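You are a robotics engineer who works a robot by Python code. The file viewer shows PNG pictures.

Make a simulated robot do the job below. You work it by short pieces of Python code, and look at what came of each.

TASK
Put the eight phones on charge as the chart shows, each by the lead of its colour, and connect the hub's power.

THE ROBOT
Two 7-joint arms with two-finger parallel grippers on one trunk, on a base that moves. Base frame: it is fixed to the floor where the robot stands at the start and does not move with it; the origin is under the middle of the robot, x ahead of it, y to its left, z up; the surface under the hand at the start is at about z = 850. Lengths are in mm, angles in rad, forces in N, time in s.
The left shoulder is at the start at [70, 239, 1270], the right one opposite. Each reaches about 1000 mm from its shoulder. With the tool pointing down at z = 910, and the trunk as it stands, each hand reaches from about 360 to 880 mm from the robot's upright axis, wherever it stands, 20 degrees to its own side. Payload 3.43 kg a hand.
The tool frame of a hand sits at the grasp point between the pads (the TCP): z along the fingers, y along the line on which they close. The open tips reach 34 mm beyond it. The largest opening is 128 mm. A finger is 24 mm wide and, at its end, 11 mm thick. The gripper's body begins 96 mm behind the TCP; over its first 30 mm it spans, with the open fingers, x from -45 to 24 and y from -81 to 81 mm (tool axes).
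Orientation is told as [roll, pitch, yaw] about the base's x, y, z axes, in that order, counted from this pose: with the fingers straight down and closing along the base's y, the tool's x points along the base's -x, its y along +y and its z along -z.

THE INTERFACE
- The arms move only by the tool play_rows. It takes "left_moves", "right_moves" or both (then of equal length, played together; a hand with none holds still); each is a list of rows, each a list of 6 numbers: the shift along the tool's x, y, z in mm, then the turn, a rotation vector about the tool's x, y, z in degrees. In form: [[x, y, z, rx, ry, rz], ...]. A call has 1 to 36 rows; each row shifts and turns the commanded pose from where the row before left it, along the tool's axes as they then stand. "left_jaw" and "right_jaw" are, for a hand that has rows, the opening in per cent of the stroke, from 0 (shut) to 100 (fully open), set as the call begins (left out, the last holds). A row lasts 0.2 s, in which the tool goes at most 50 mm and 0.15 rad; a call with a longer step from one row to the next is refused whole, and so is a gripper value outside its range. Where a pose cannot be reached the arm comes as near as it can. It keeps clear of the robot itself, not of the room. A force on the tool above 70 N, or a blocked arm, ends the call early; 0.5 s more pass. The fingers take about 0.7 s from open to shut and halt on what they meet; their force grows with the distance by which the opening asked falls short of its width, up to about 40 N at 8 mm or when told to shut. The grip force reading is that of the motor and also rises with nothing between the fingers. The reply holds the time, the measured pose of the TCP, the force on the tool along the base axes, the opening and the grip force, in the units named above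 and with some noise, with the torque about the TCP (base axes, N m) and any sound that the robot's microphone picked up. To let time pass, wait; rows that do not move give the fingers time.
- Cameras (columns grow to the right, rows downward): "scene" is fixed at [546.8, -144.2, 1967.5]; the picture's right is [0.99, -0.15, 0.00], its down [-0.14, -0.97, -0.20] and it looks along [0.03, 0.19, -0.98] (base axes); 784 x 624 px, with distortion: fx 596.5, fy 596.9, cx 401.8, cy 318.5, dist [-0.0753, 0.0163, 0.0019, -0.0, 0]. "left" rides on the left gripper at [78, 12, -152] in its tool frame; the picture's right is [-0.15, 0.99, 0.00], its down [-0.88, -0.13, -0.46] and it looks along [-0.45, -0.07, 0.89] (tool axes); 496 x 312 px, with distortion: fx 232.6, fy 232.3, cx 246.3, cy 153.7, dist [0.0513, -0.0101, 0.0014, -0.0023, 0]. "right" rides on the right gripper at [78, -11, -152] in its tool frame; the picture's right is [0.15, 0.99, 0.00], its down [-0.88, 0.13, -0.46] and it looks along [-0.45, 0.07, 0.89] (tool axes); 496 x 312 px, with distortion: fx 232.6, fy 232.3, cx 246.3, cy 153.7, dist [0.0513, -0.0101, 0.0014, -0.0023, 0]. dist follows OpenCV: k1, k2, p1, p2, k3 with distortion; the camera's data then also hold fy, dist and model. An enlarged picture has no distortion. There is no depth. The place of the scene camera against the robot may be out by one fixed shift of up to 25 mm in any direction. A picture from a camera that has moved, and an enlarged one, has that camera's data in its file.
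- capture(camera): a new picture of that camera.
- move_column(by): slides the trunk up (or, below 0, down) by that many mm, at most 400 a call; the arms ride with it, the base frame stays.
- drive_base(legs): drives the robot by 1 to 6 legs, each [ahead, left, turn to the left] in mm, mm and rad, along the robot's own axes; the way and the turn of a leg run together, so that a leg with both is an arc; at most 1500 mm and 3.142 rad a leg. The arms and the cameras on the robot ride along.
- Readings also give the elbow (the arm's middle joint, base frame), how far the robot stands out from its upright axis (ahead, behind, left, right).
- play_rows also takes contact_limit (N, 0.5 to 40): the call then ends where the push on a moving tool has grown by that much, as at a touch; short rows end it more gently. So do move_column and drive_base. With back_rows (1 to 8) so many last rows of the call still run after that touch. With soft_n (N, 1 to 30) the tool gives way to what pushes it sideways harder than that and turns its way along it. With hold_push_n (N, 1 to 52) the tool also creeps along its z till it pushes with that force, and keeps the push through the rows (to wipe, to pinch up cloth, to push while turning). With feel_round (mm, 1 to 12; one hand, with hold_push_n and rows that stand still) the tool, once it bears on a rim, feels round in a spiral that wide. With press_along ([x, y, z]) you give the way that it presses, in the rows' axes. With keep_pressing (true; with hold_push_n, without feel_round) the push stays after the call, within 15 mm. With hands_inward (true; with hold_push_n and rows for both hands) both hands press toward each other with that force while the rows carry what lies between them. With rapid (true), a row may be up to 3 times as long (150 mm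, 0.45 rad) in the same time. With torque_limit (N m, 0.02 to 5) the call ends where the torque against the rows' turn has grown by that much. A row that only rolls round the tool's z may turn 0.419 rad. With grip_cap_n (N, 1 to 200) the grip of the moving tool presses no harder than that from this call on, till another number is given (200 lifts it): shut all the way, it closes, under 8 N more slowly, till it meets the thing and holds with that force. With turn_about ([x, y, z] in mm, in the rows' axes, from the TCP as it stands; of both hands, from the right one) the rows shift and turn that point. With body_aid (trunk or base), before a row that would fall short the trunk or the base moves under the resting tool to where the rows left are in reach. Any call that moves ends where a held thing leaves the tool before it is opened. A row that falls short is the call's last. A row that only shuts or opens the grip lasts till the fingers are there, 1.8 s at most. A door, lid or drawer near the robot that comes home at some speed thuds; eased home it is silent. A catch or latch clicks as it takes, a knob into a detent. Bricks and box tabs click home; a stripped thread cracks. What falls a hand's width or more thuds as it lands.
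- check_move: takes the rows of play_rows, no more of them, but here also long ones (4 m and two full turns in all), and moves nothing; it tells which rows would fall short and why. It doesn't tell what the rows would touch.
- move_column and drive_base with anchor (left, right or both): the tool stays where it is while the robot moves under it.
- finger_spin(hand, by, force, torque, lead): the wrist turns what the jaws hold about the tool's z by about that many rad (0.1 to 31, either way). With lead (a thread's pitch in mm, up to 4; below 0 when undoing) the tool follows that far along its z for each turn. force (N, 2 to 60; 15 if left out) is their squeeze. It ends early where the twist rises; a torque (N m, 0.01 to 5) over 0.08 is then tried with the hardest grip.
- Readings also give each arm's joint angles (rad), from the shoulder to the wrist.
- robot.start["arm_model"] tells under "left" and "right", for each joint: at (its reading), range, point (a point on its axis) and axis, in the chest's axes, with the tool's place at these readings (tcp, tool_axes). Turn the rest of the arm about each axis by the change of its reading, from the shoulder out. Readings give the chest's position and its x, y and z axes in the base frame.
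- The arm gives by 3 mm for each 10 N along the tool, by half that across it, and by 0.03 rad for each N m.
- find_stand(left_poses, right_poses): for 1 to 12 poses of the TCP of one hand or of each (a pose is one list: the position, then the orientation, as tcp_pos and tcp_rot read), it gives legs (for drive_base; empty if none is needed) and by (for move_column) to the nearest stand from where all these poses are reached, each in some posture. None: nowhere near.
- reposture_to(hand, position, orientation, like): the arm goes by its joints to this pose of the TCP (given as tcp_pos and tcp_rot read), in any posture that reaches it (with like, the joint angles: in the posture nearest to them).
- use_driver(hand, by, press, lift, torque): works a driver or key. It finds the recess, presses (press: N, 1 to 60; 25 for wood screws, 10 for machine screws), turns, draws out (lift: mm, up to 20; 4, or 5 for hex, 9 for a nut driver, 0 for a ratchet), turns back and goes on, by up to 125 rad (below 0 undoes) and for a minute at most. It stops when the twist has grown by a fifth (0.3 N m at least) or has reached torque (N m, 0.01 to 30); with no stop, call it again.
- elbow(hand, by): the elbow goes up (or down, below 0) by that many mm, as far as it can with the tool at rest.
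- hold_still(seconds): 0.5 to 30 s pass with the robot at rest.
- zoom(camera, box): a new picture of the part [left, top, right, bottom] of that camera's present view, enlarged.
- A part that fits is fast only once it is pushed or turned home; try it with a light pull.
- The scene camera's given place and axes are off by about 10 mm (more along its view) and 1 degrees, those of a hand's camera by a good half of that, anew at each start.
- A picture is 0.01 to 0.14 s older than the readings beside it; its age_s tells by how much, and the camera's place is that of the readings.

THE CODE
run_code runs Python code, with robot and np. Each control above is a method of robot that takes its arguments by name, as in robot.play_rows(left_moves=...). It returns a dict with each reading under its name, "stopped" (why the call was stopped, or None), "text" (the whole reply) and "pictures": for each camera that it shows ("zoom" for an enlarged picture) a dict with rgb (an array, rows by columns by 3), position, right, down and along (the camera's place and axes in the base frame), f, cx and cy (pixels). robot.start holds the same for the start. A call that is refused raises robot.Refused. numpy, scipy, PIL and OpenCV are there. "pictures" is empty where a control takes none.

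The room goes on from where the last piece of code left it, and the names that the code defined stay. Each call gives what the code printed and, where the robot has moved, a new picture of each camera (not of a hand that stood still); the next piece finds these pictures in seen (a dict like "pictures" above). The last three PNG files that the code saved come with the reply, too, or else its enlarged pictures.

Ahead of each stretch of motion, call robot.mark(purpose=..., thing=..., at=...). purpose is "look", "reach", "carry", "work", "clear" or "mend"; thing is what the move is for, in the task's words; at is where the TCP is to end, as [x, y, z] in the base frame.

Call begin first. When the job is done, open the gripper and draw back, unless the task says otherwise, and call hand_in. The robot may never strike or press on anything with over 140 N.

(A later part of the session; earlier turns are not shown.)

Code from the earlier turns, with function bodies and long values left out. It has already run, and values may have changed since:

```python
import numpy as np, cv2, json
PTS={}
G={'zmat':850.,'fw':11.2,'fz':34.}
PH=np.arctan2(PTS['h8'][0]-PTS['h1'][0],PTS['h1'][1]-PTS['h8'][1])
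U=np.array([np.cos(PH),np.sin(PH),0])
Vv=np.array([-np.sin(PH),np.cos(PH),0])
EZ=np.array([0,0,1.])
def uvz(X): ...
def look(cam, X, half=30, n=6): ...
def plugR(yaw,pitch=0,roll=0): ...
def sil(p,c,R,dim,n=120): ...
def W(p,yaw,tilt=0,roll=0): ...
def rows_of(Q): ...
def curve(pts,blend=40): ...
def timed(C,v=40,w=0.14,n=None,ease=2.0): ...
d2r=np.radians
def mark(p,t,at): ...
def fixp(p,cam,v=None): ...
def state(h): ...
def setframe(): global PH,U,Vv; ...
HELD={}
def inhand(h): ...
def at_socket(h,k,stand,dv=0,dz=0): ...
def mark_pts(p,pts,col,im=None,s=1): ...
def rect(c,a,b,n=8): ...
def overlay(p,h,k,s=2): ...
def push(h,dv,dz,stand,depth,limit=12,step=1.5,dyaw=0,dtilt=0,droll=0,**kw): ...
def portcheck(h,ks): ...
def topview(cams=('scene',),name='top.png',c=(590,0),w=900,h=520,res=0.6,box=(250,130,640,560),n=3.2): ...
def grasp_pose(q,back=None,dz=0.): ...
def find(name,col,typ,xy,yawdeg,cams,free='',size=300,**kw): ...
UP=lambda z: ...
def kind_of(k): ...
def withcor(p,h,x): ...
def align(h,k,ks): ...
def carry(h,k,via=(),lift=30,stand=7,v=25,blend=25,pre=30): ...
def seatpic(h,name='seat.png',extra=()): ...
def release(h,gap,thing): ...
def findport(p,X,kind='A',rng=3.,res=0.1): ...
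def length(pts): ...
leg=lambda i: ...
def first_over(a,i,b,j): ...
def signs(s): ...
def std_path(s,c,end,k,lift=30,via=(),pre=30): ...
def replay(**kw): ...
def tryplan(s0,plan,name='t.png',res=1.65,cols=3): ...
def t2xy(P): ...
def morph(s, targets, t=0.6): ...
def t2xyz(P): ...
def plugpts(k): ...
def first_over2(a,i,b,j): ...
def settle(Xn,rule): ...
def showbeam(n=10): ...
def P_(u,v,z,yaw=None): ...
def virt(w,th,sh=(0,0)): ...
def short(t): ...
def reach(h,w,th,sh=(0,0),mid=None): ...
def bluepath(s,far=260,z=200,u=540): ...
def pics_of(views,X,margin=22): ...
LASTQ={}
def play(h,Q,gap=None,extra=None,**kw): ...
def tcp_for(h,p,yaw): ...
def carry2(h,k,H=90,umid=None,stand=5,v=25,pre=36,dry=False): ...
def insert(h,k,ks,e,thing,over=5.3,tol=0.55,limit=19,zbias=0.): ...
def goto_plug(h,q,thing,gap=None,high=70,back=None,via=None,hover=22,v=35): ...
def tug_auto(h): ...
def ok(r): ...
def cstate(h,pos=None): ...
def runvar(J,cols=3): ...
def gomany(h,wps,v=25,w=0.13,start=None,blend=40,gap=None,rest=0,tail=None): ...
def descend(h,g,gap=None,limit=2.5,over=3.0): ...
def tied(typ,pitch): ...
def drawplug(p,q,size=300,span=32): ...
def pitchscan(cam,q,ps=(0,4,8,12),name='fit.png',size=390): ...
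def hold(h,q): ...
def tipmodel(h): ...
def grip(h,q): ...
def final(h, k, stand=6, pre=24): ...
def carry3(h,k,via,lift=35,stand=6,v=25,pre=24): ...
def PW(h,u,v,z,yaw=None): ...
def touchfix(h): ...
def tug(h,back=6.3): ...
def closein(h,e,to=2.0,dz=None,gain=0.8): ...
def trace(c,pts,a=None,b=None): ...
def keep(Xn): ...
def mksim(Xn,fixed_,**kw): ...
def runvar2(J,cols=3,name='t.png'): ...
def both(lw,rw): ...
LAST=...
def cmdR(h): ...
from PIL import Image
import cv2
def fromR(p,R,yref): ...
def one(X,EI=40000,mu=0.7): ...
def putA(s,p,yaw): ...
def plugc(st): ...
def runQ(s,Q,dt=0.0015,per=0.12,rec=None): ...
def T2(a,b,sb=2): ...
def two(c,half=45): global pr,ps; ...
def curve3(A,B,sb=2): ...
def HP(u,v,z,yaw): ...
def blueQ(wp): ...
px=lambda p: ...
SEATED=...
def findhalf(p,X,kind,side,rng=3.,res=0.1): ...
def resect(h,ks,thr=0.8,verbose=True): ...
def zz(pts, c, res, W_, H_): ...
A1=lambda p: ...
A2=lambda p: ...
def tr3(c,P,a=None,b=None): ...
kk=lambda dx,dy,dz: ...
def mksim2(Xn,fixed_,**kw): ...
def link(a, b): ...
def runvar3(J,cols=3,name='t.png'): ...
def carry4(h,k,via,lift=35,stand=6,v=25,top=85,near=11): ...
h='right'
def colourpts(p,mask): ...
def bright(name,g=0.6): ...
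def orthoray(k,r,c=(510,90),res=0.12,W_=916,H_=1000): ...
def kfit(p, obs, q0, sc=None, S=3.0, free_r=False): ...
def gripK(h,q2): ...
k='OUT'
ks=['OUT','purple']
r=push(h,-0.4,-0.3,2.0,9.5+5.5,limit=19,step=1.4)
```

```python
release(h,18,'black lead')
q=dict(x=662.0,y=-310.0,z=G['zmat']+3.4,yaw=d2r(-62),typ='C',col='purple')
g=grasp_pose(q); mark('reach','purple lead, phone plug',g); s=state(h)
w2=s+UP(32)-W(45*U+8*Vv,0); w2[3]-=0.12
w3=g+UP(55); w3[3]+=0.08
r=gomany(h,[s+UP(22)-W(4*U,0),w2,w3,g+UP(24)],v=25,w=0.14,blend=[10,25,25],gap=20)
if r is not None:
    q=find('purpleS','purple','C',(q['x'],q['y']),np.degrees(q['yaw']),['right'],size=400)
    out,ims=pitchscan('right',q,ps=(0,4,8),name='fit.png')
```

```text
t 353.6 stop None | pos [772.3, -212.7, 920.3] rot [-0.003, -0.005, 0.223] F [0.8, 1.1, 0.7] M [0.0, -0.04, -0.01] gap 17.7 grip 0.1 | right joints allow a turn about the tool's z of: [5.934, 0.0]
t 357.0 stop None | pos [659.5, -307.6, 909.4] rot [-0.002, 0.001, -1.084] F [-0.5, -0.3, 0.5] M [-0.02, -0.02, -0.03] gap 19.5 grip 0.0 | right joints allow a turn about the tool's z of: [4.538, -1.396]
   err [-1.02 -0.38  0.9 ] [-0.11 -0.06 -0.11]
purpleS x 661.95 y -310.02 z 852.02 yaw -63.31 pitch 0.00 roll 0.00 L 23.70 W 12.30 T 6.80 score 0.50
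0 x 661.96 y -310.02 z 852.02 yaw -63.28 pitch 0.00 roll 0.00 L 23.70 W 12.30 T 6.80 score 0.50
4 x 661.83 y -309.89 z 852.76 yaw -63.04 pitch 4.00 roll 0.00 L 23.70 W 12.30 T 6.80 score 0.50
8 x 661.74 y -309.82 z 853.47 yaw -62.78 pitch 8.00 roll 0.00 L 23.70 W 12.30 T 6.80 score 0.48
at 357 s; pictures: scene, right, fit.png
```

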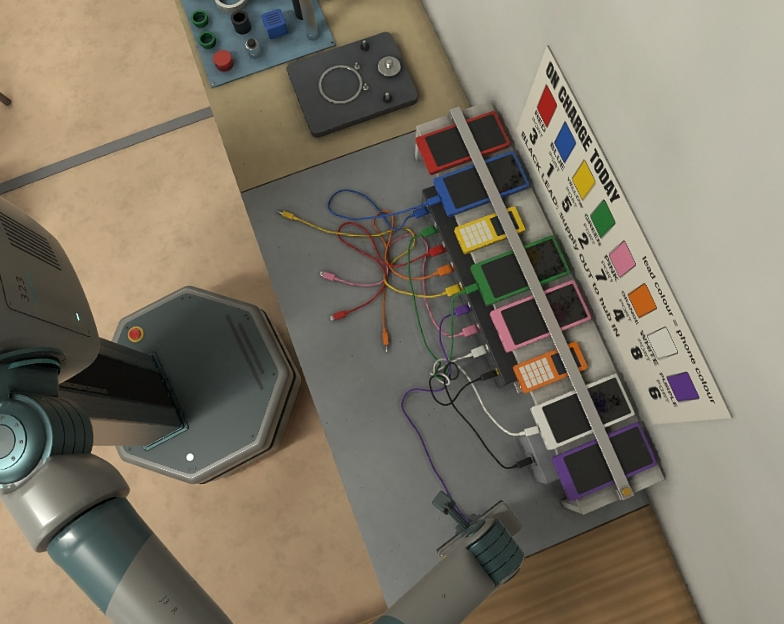

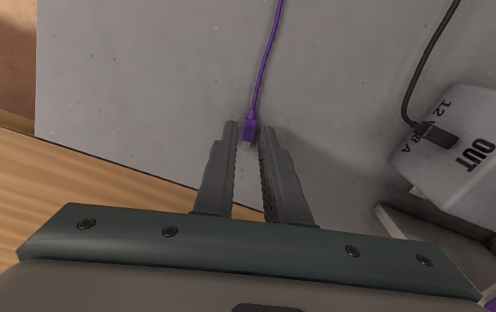

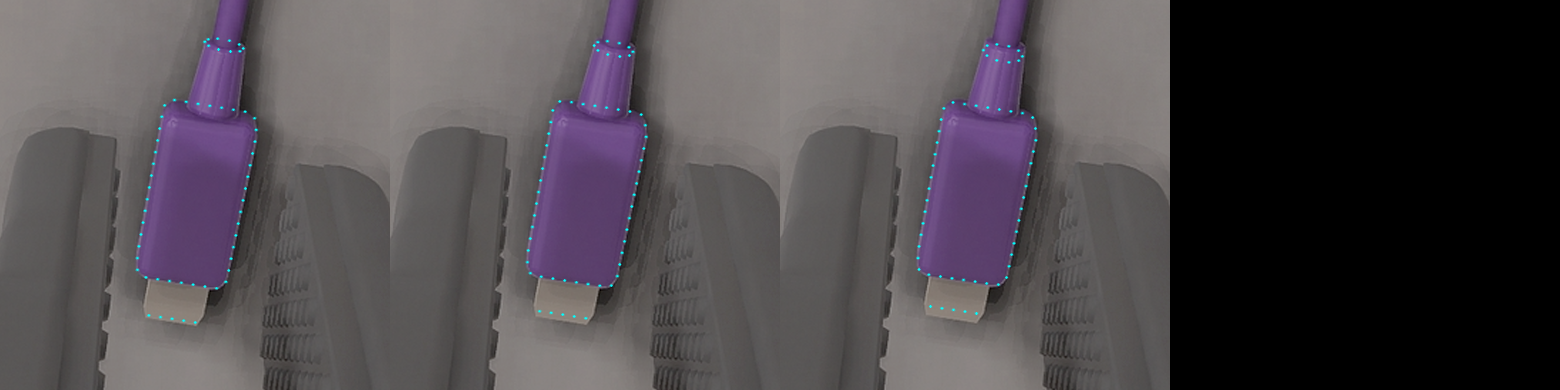

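```python
q=out[0]; g=grasp_pose(q)
r=descend(h,g,over=2.0); touched=r['stopped'] is not None
grip(h,q)
if touched: touchfix(h)
print(HELD[h]['c'],HELD[h]['z0'])
k='purple'
if 10.3<LAST['right_finger_gap']<12:
    mark('carry','purple lead, phone plug',at_socket(h,k,6))
    r=carry3(h,k,[PW(h,615,-435,120,-25)],lift=40,v=22)
    ks=['purple']
    if r is not None:
        e=align(h,k,ks)
        p=look(h,PTS['white']-10*U,half=25); Image.fromarray(cv2.resize(p['rgb'],None,fx=2,fy=2,interpolation=cv2.INTER_CUBIC)).save('z1.png')
```

```text
t 359.6 stop stopped in row 11 (right hand): the force on the tool changed by as much as was asked; the commanded pose now lies on the row's line, as far along as the tool got | pos [660.5, -306.0, 884.6] rot [-0.002, 0.0, -1.103] F [0.2, -0.5, -0.8] M [0.03, -0.03, 0.01] gap 19.5 grip 0.0 | right joints allow a turn about the tool's z of: [4.538, -1.396] / stopped in row 11 (right hand): the force on the tool changed by as much as was asked; the commanded pose now lies on the row's line, as far along as the tool got
   err [-0.04  1.2   2.05] [ 0.09 -0.   -0.11]
before grip x 661.13 y -309.61 z 852.02 yaw -63.20 pitch 0.00 roll 0.00 L 23.70 W 12.30 T 6.80 score 0.46 in tool [-3.51 -1.   32.58]
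t 360.2 stop None | pos [660.4, -306.4, 884.6] rot [-0.004, 0.002, -1.103] F [-0.4, 0.4, 0.4] M [-0.03, -0.02, -0.01] gap 11.0 grip 39.9 | right joints allow a turn about the tool's z of: [4.538, -1.396] / right_mean force: [0.3, 0.23, 0.2]
touch fix -0.20000000000004547
[-3.42 -0.1  32.38] 884.6
t 364.4 stop None | pos [784.2, -251.4, 1010.9] rot [-0.002, 0.001, 0.226] F [-0.6, -0.4, 0.2] M [-0.01, 0.04, 0.01] gap 11.0 grip 40.1 | right joints allow a turn about the tool's z of: [5.934, 0.0]
   err [-0.21 -2.37 -1.33] [-0.1  -0.06 -0.11]
  port purple [-0.   -1.2   0.35] 0.76
resect ['purple'] shift [-0.19  1.15 -0.02] rot [0.01 0.   0.01] res [ 0.1 -0. ]
tip-socket [-6.96 -1.21 -1.37] raw [-6.77 -2.37 -1.35] lift 126.29999999999995 yaw,tilt,roll err [-0.1  -0.06 -0.11]
at 364 s; pictures: scene, right, fit.png, align.png, z1.png
```

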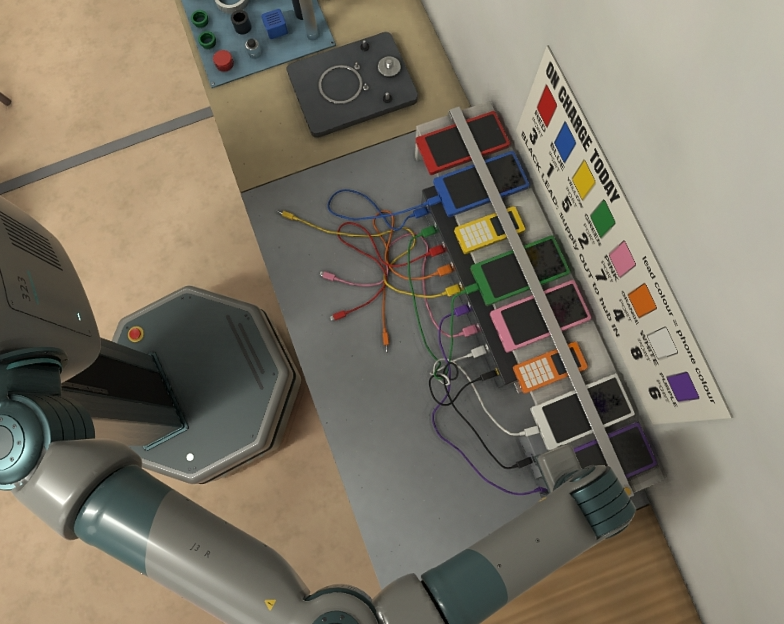

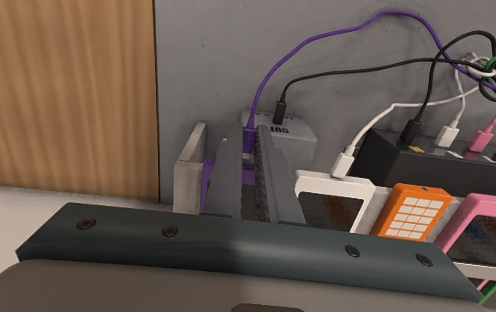

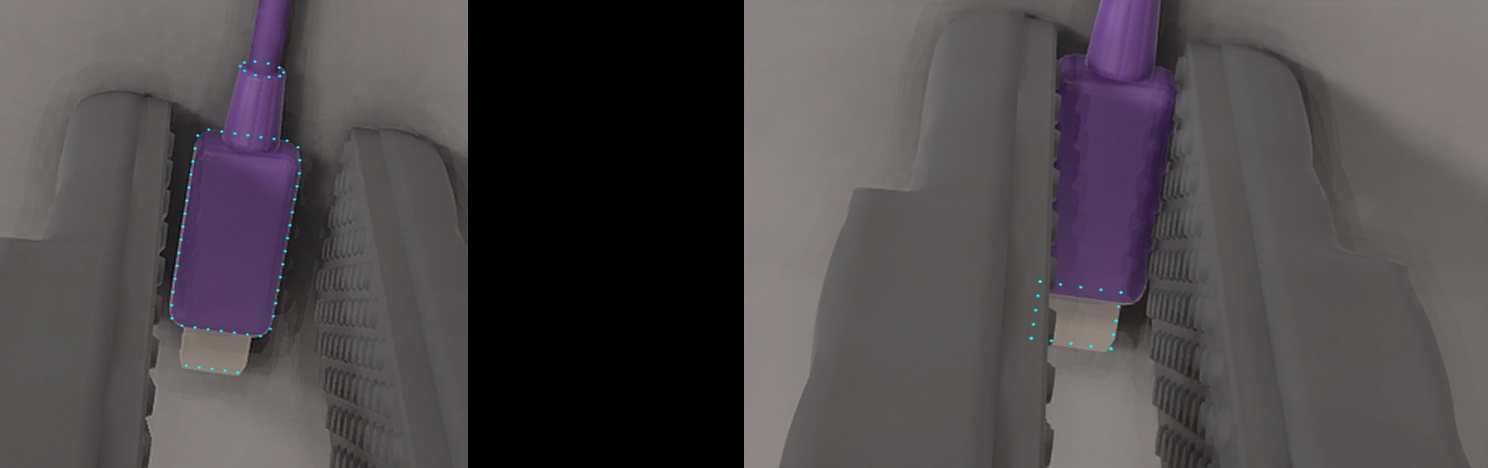

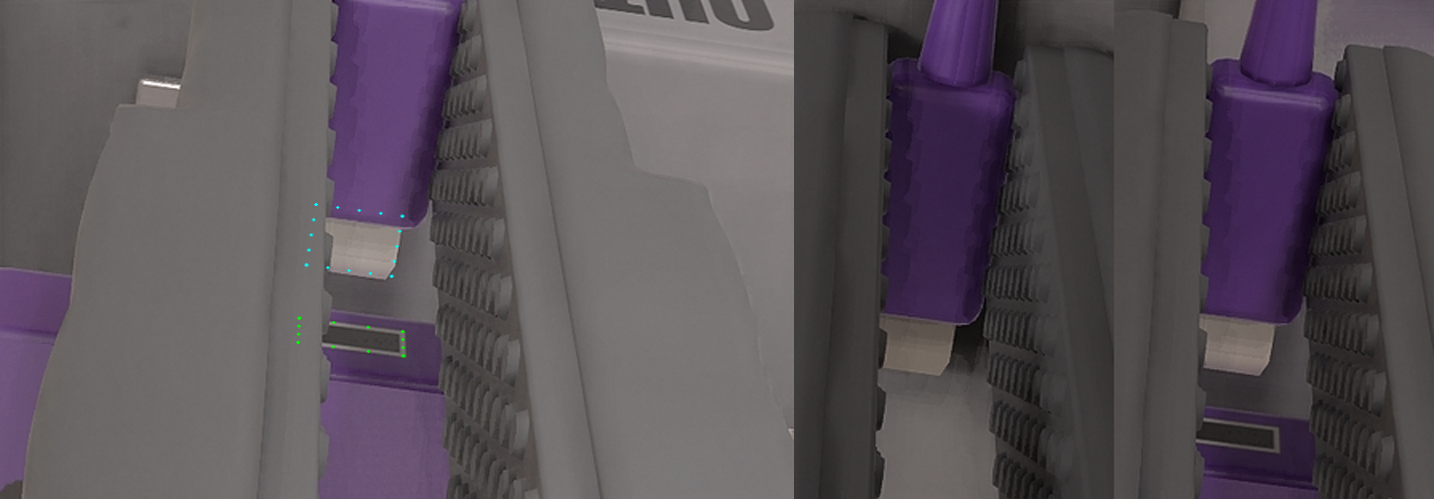

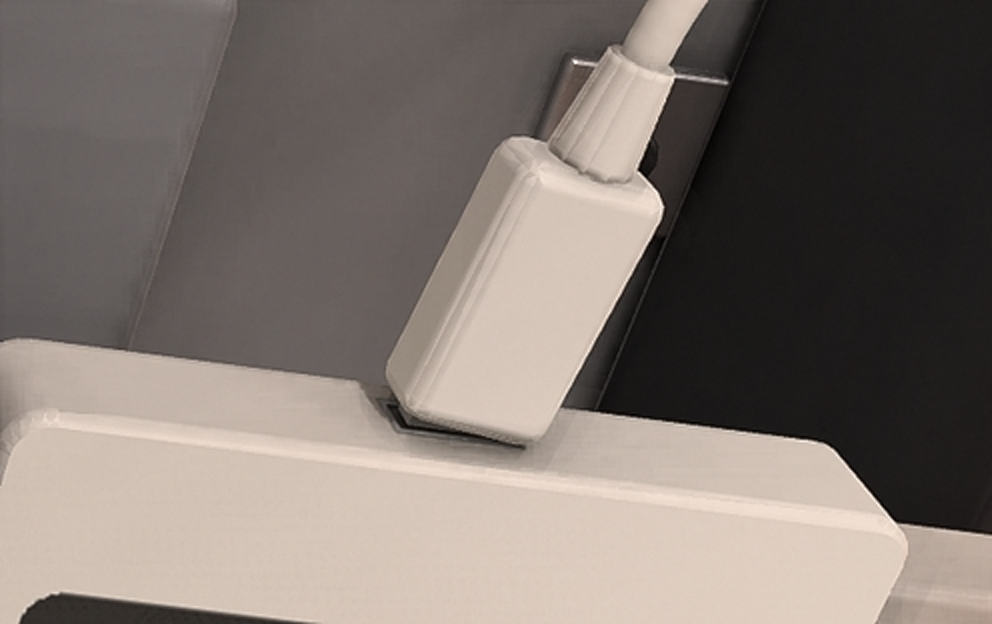

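```python
ks=['purple','orange']
e=align(h,k,ks)
r=insert(h,k,ks,e,'purple lead into the purple phone',over=5)
if ok(r): tug_auto(h)
```

```text
port purple [-0.   -1.2   0.35] 0.76
  port orange [-0.  -1.5  0.3] 0.92
resect ['purple', 'orange'] shift [-0.19  1.15 -0.01] rot [0.01 0.01 0.  ] res [ 0.1 -0.   0.   0. ]
tip-socket [-6.96 -1.21 -1.36] raw [-6.77 -2.37 -1.35] lift 126.29999999999995 yaw,tilt,roll err [-0.1  -0.06 -0.11]
t 365.3 stop None | pos [788.6, -247.9, 1012.0] rot [-0.002, -0.001, 0.226] F [-0.5, -0.9, 0.4] M [-0.01, -0.02, -0.02] gap 11.0 grip 40.2 | right joints allow a turn about the tool's z of: [5.934, 0.0]
   err [0.08 1.51 0.01] [0.   0.11 0.  ]
  port purple [ 0.   -0.4   1.85] 0.71
  port orange [ 0.  -1.8  2. ] 0.92
resect ['orange'] shift [-0.84  0.03 -0.16] rot [-0.02  0.    0.04] res [ 0.  -0.1]
tip-socket [-2.48  0.08 -0.37] raw [-1.63  0.05 -0.21] lift 127.39999999999998 yaw,tilt,roll err [-0.1   0.06 -0.11]
t 368.2 stop None | pos [795.1, -246.9, 1011.6] rot [-0.004, 0.009, 0.218] F [-9.5, 1.2, -3.2] M [0.01, 0.33, 0.08] gap 11.0 grip 39.7 | right joints allow a turn about the tool's z of: [5.934, 0.0]
   err [-7.23 -2.1  -0.77] [-0.46 -0.57 -0.11]
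   moved [ 6.56 -0.49 -0.4 ] F [-8.98  3.31 -3.2 ]
at 368 s; pictures: scene, right, align.png, seat.png
```

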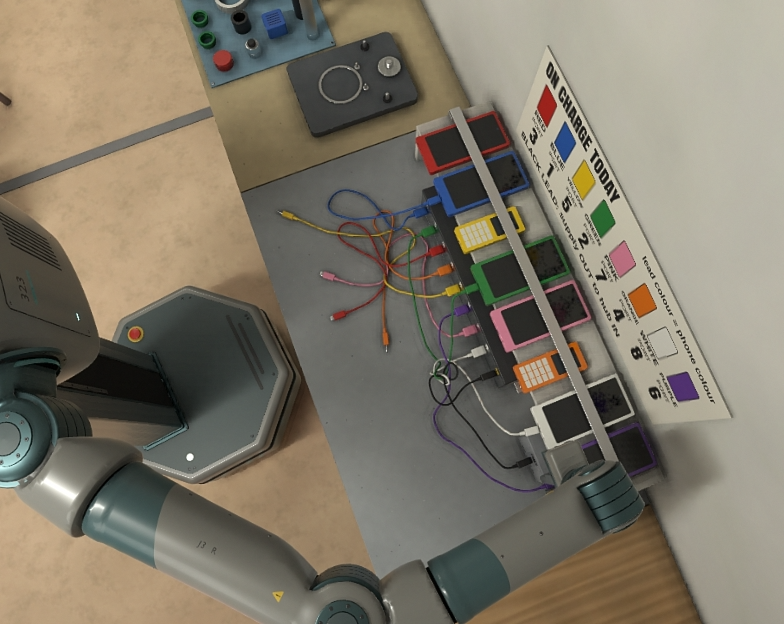

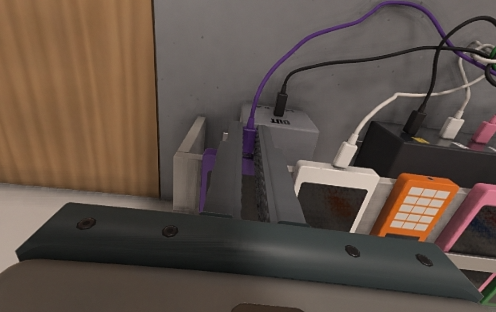

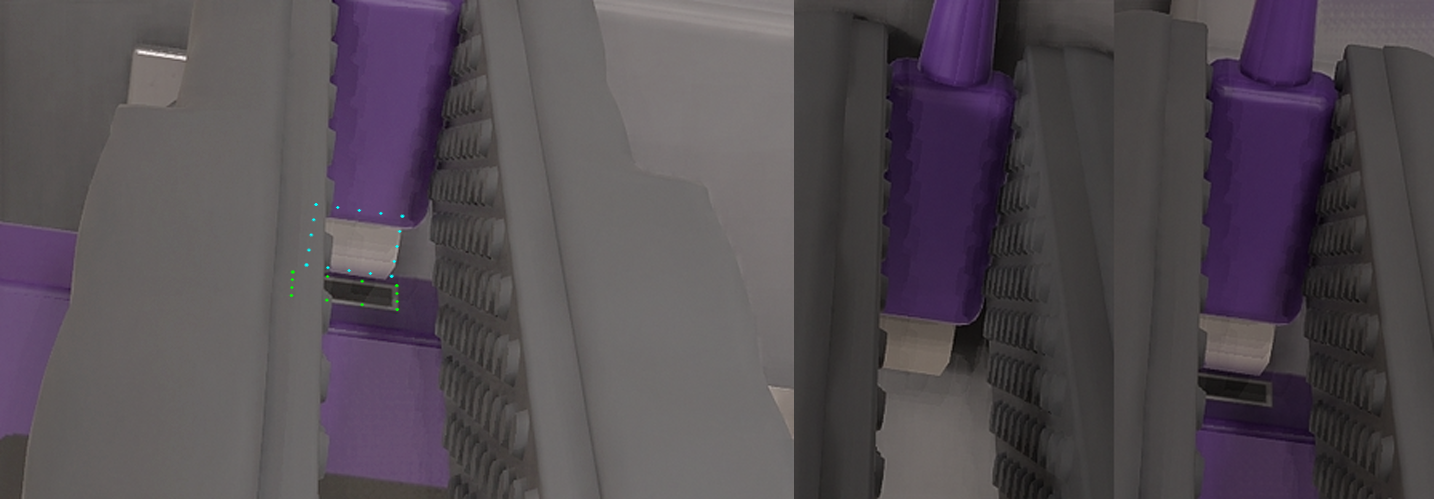

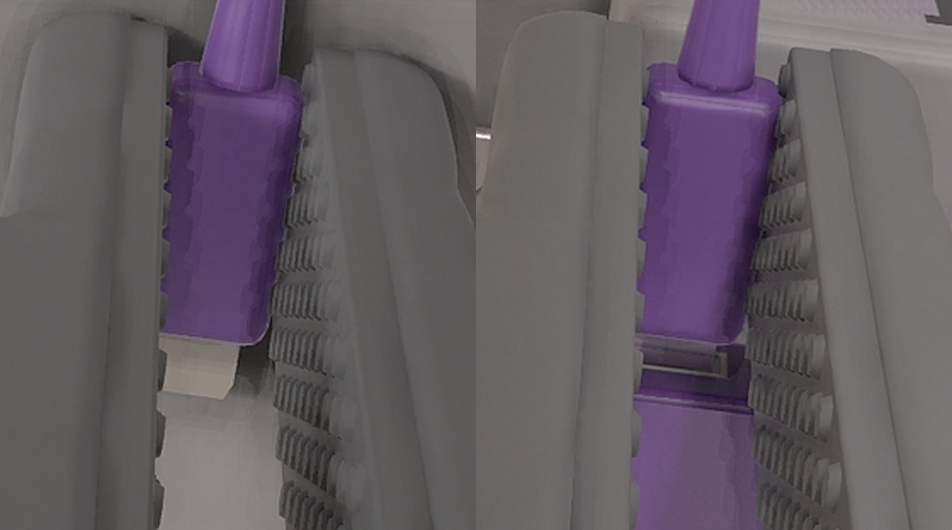

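```python
print(LAST['right_joint angles'], [j['range'] for j in robot.start['arm_model']['right']['joints']] if 'joints' in robot.start['arm_model']['right'] else robot.start['arm_model']['right'].keys())
s=cstate(h,LASTQ[h]); c=W(0.9*Vv-0.7*EZ,0)
Q=np.array([s,s+c*0.7+W(0.3*U,0),s+c+W(1.0*U,0),s+c+W(2.0*U,0),s+c+W(3.0*U,0)])
ck=robot.check_move(right_moves=rows_of(Q))['text']; print(ck)
if 'every row' in ck:
    r=play(h,Q,contact_limit=10); print(uvz(np.array(r['right_force']))); HELD[h]['seat']=seatpic(h)
```

```text
[1.529, 1.037, -1.56, 1.044, -1.58, 1.546, -3.007] dict_keys(['at', 'range', 'point', 'axis', 'slides', 'tcp', 'tool_axes'])
every row is in reach
t 369.5 stop None | pos [796.9, -246.5, 1012.1] rot [-0.004, 0.009, 0.218] F [-8.7, 1.1, -3.0] M [-0.01, 0.27, 0.06] gap 11.0 grip 39.9 | right joints allow a turn about the tool's z of: [5.934, 0.0] / heard: snap
   err [-8.15 -3.26  0.43] [-0.56 -0.52 -0.23]
[-8.23  3.04 -3.  ]
at 370 s; pictures: scene, seat.png
```

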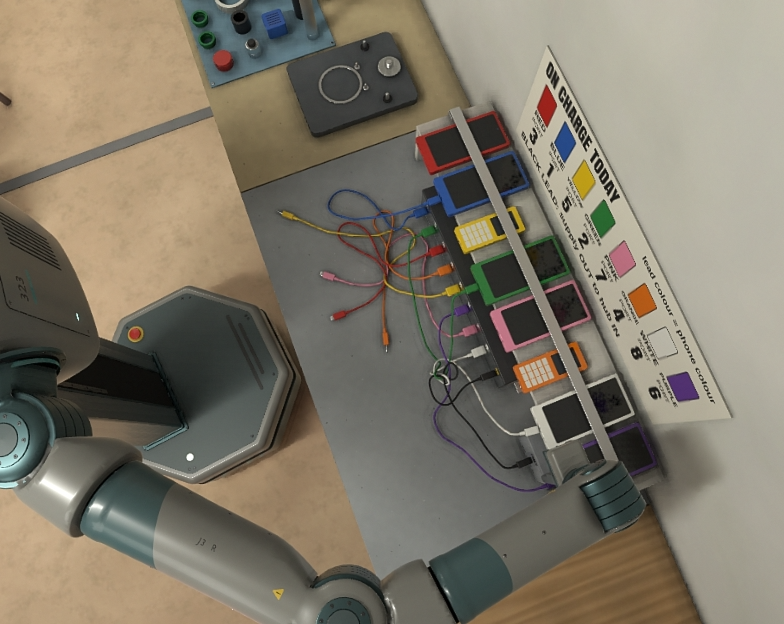

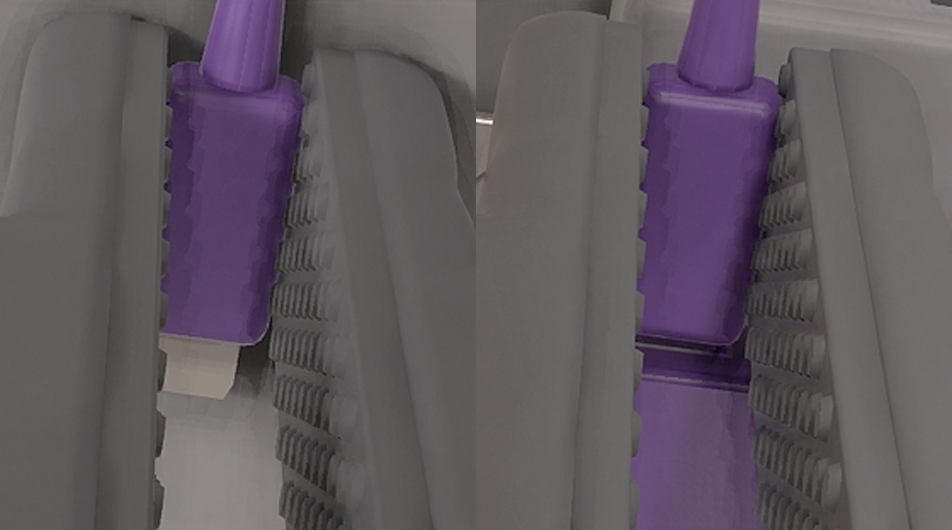

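```python
s=cstate(h,LASTQ[h]); c=W(0.3*Vv-0.3*EZ,0)
Q=np.array([s,s+c+W(1.0*U,0),s+c+W(2.0*U,0),s+c+W(2.8*U,0)])
r=play(h,Q,contact_limit=9); print(uvz(np.array(r['right_force']))); HELD[h]['seat']=seatpic(h)
F=-(np.array(LAST[h+'_force'])@U); back=float(np.clip((F+3.5)/1.9,5.5,9.5)); print(F,back)
f=tug(h,back); seatpic(h,extra=[HELD[h]['seat']])
```

```text
t 370.4 stop None | pos [798.5, -246.9, 1011.0] rot [-0.006, 0.009, 0.218] F [-11.1, 0.0, -2.7] M [0.01, 0.34, 0.05] gap 11.0 grip 40.5 | right joints allow a turn about the tool's z of: [5.934, 0.0]
   err [-9.21 -4.58 -0.37] [-0.56 -0.52 -0.34]
[-10.81   2.51  -2.7 ]
10.813375304994244 7.533355423681181
t 371.7 stop None | pos [798.0, -246.9, 1010.8] rot [-0.006, -0.007, 0.214] F [4.7, 2.6, -3.5] M [0.02, -0.04, 0.01] gap 11.1 grip 40.1 | right joints allow a turn about the tool's z of: [5.934, 0.0] / right_mean force: [3.86, 1.88, -3.1]
   err [ 6.84  1.7  -0.2 ] [-0.23  0.92  0.  ]
   moved [-0.49  0.11 -0.2 ] pull [ 4.18  0.96 -3.1 ]
at 372 s; pictures: scene, seat.png
```

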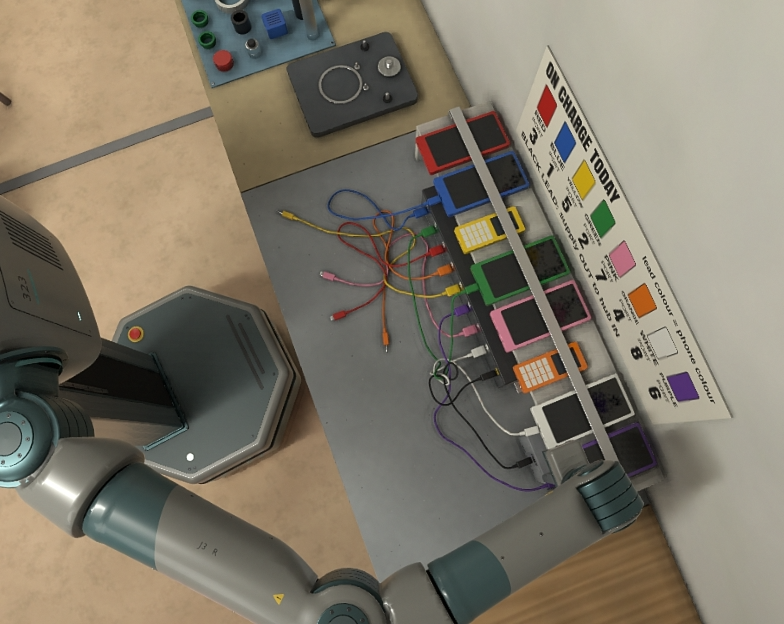

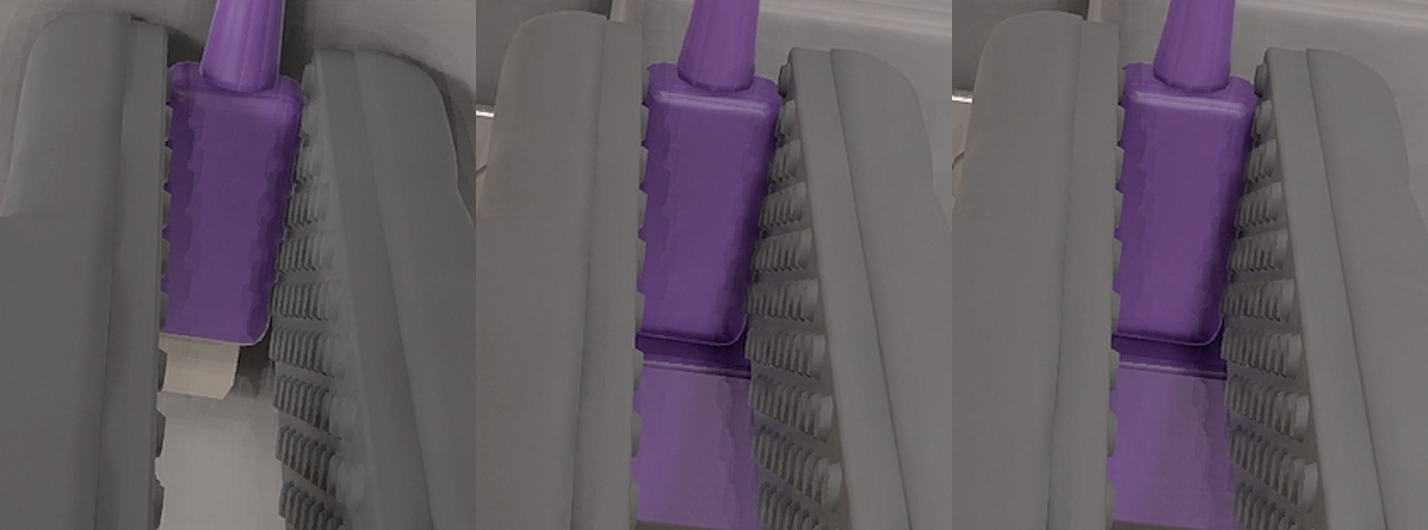

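```python
SEATED['purple']=('purple','C')
release(h,23,'purple lead')
g=W(PTS['white']-(1.5+11.85+4.5)*U+EZ*31.5,PH); mark('mend','white lead, phone plug',g); s=state(h)
r=gomany(h,[s+UP(28)-W(3*U,0),g+UP(32)-W(3*U,0),g+UP(17)],v=14,w=0.14,blend=[14,12],gap=24)
if r is not None:
    x=resect(h,['orange','purple','pink'])
    pk=withcor(look(h,PTS['white']-12*U,half=24),h,x); im=cv2.resize(np.clip(255*(pk['rgb']/255.)**1.2,0,255).astype(np.uint8),None,fx=3,fy=3,interpolation=cv2.INTER_CUBIC)
    qq=dict(zip('xyz',PTS['white']-11.85*U),yaw=PH,pitch=0,roll=0,typ='C',L=23.7,W=12.3,T=6.8)
    P_s=sil(pk,PTS['white']-11.85*U,plugR(PH),[23.7,12.3,6.8],60)[0]
    for u_ in P_s*3+1: cv2.circle(im,(int(u_[0]),int(u_[1])),2,(0,160,255),-1)
    Image.fromarray(im).save('z1.png')
```

```text
t 373.1 stop None | pos [795.3, -247.7, 1010.4] rot [-0.004, -0.01, 0.215] F [0.4, 0.6, -0.4] M [0.0, -0.02, -0.01] gap 23.1 grip 0.0 | right joints allow a turn about the tool's z of: [5.934, 0.0]
t 375.8 stop None | pos [774.5, -159.5, 1029.1] rot [-0.007, -0.007, 0.212] F [-0.3, -0.6, 0.3] M [0.02, 0.0, -0.01] gap 23.1 grip 0.0 | right joints allow a turn about the tool's z of: [5.76, -0.175]
   err [0.16 1.68 0.75] [-0.9  0.4 -0.4]
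  port orange [-0.   0.4 -0.3] 0.91
  plug purple [-0.05  0.73  0.  ] yaw -1.0 score 0.34
  port pink [-0.    0.3  -0.35] 0.97
resect ['orange', 'purple', 'pink'] shift [-0.13 -0.53  0.5 ] rot [ 0.02  0.   -0.01] res [-0.   0.1 -0.3 -0.1  0.1  0. ]
at 376 s; pictures: scene, right, z1.png
```

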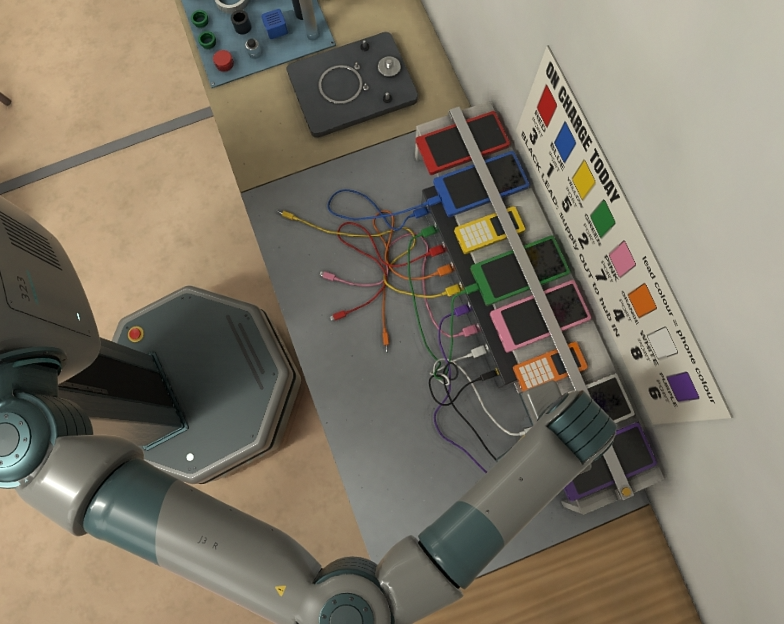

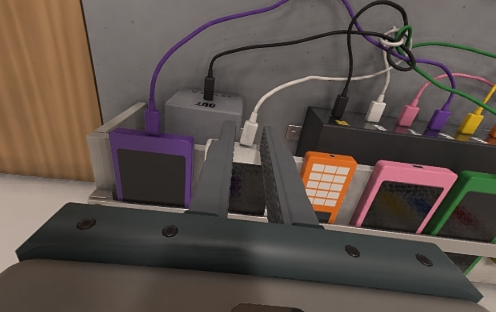

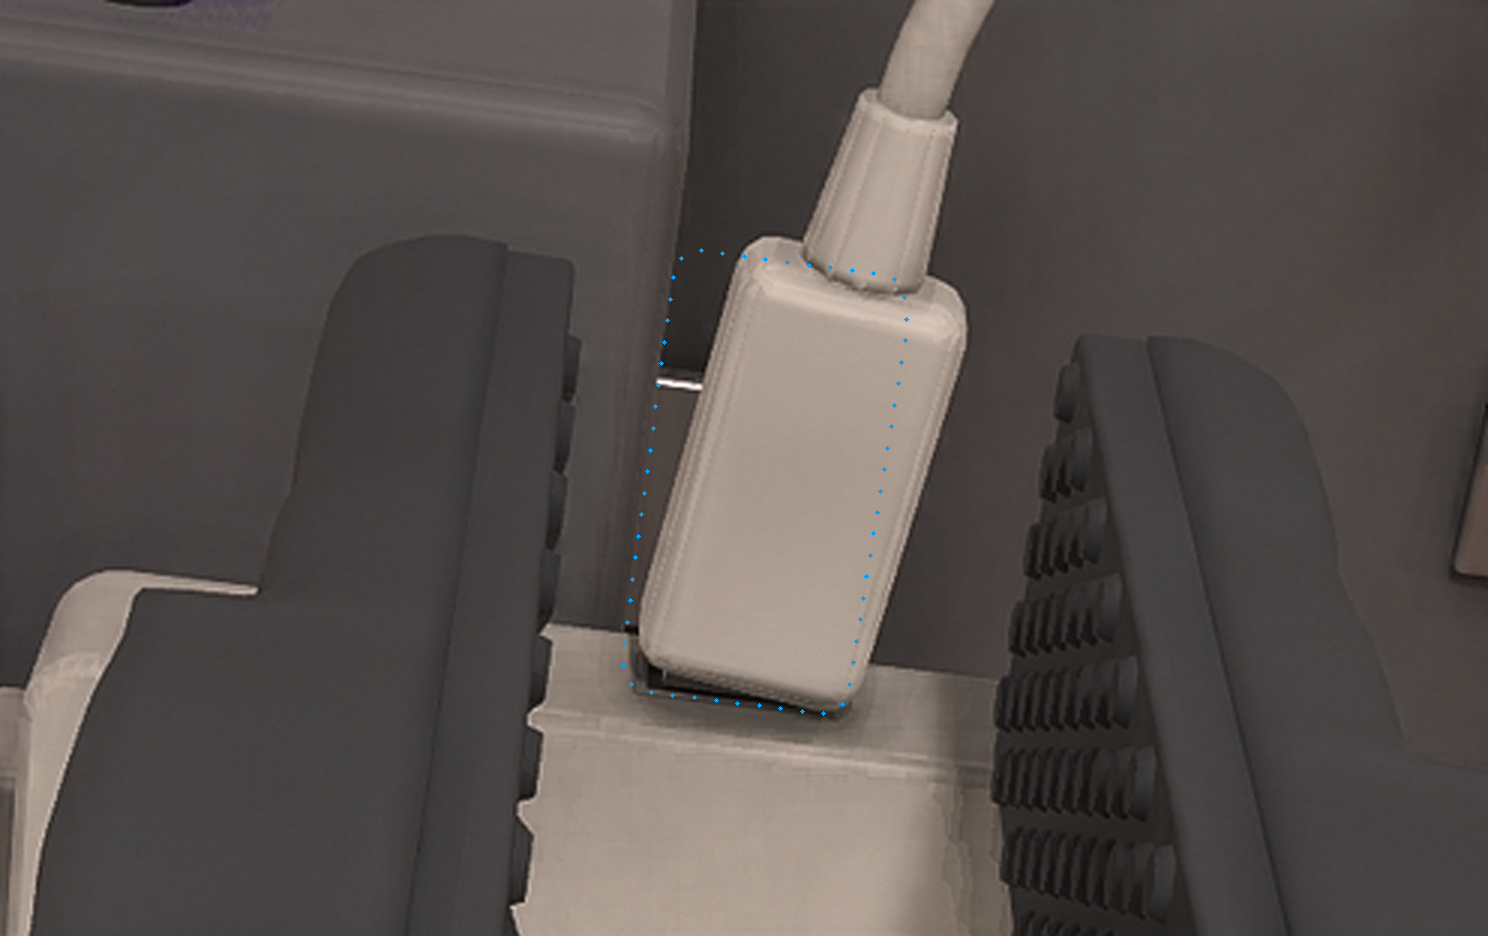

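```python
s=state(h); tgt=g.copy(); tgt[:3]-=x[:3]; tgt[:3]+=0.8*U+0.2*Vv
Q=timed(curve([s,tgt+UP(8),tgt],5),4.5,0.1,ease=1.0)
r=play(h,Q,contact_limit=3)
if r['stopped'] is None:
    r=play(h,[[0]*6],gap=0,grip_cap_n=12); print(uvz(np.array(r['right_force'])))
    HELD[h]=dict(HELD[h],col='white',typ='C',ref=inhand(h)); seatpic(h)
```

```text
t 377.4 stop None | pos [776.6, -161.3, 1010.7] rot [0.006, 0.004, 0.223] F [-0.3, 0.5, 0.2] M [0.02, 0.01, -0.05] gap 23.1 grip 0.1 | right joints allow a turn about the tool's z of: [5.76, -0.175]
   err [ 1.52 -1.04 -0.15] [-0.27 -0.23  0.34]
t 378.7 stop None | pos [776.6, -161.1, 1010.7] rot [0.005, 0.009, 0.222] F [0.1, 0.6, 0.6] M [0.05, -0.02, -0.01] gap 12.1 grip 12.8 | right joints allow a turn about the tool's z of: [5.76, -0.175] / right_mean force: [0.05, 0.06, -0.02]
[0.23 0.56 0.6 ]
at 379 s; pictures: scene, right, seat.png
```

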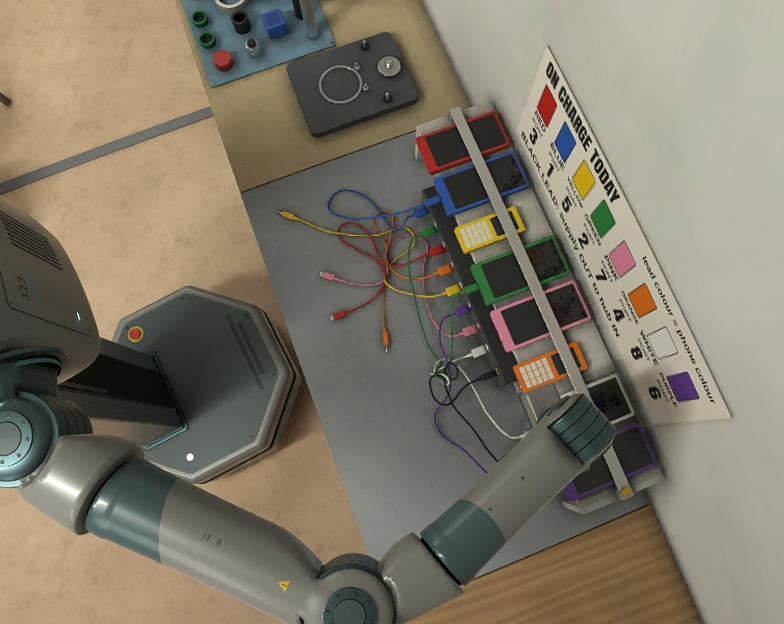

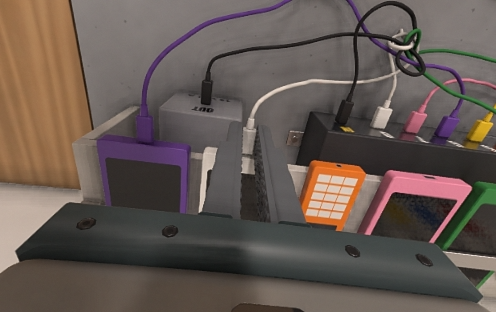

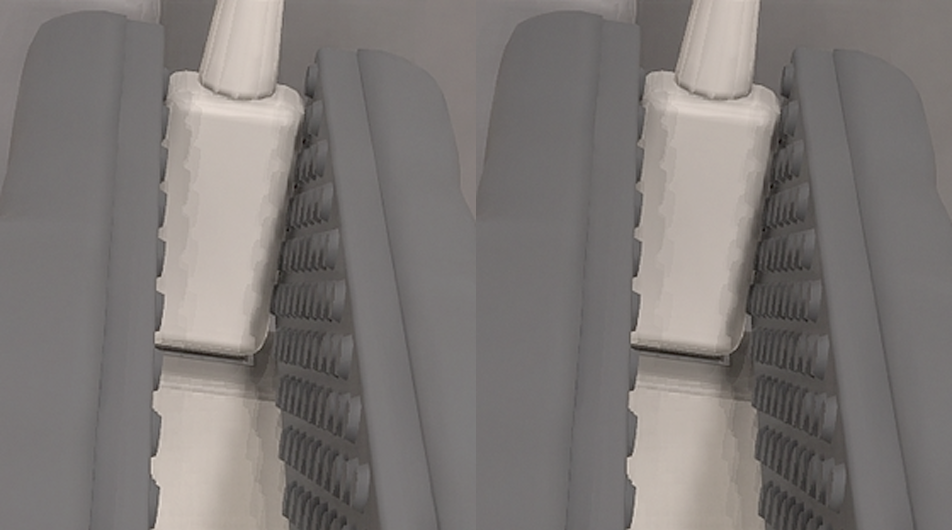

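```python
s=state(h)
Q=np.array([s,s]+[s+W(U*x_,0) for x_ in (1.2,2.4,3.6,4.8,6.0,7.0)])
r=play(h,Q,gap=0,grip_cap_n=200,contact_limit=17); print(uvz(np.array(r['right_force']))); HELD[h]['seat']=seatpic(h)
if r['stopped'] is None and -(np.array(r['right_force'])@U)>7: tug_auto(h)
```

```text
t 380.4 stop None | pos [776.8, -159.7, 1011.1] rot [0.005, 0.024, 0.226] F [-12.2, -0.3, 0.3] M [0.0, 0.37, 0.02] gap 10.9 grip 40.1 | right joints allow a turn about the tool's z of: [5.76, -0.175]
   err [-6.62 -0.18  0.4 ] [ 0.23 -0.86  0.  ]
[-11.95   2.46   0.3 ]
t 381.6 stop None | pos [777.7, -160.9, 1011.7] rot [0.003, 0.006, 0.222] F [3.5, 0.6, -0.8] M [0.01, -0.07, 0.01] gap 10.9 grip 40.2 | right joints allow a turn about the tool's z of: [5.76, -0.175] / right_mean force: [2.25, 0.5, 0.15]
   err [8.07 0.46 0.6 ] [-0.23  1.03 -0.11]
   moved [ 0.61 -1.37  0.6 ] pull [ 2.3  -0.02  0.15]
at 382 s; pictures: scene, seat.png
```

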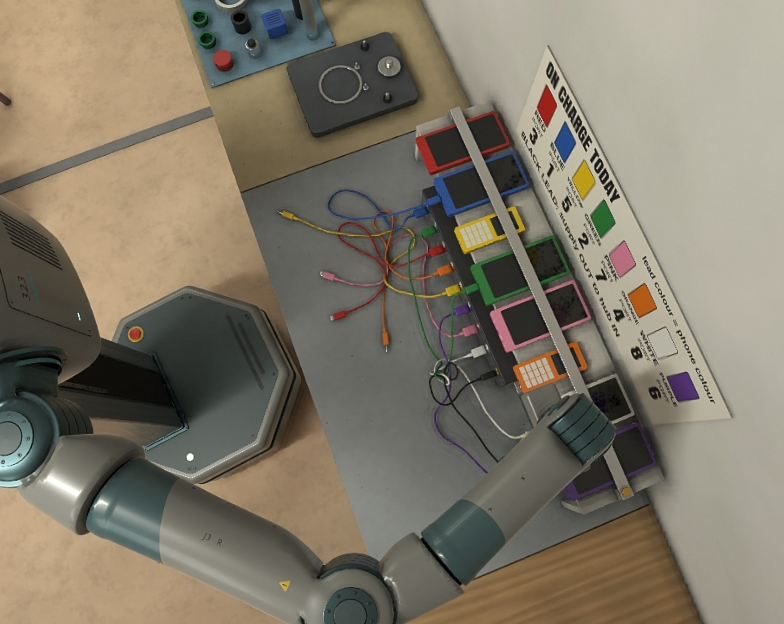

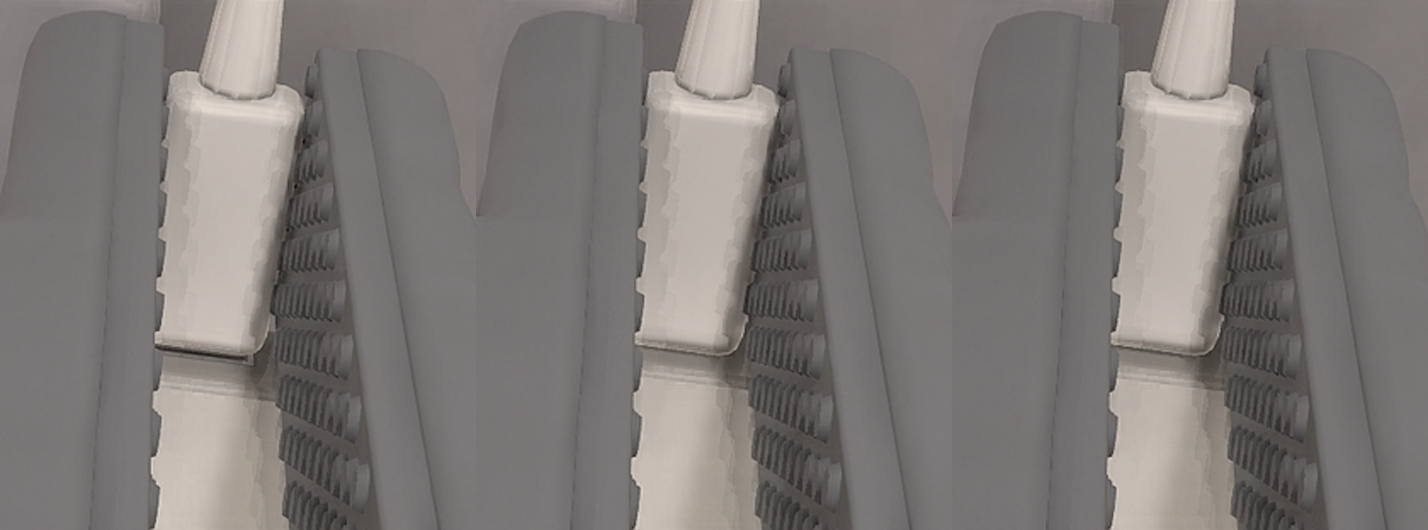

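```python
topview()
topview(name='z2.png',c=(570,220),w=330,h=240,res=0.24,box=(300,170,450,330),n=5)
topview(name='z1.png',c=(580,195),w=130,h=80,res=0.1,box=(365,245,420,310),n=6)
```

```text
at 382 s; pictures: top.png, z2.png, z1.png
```

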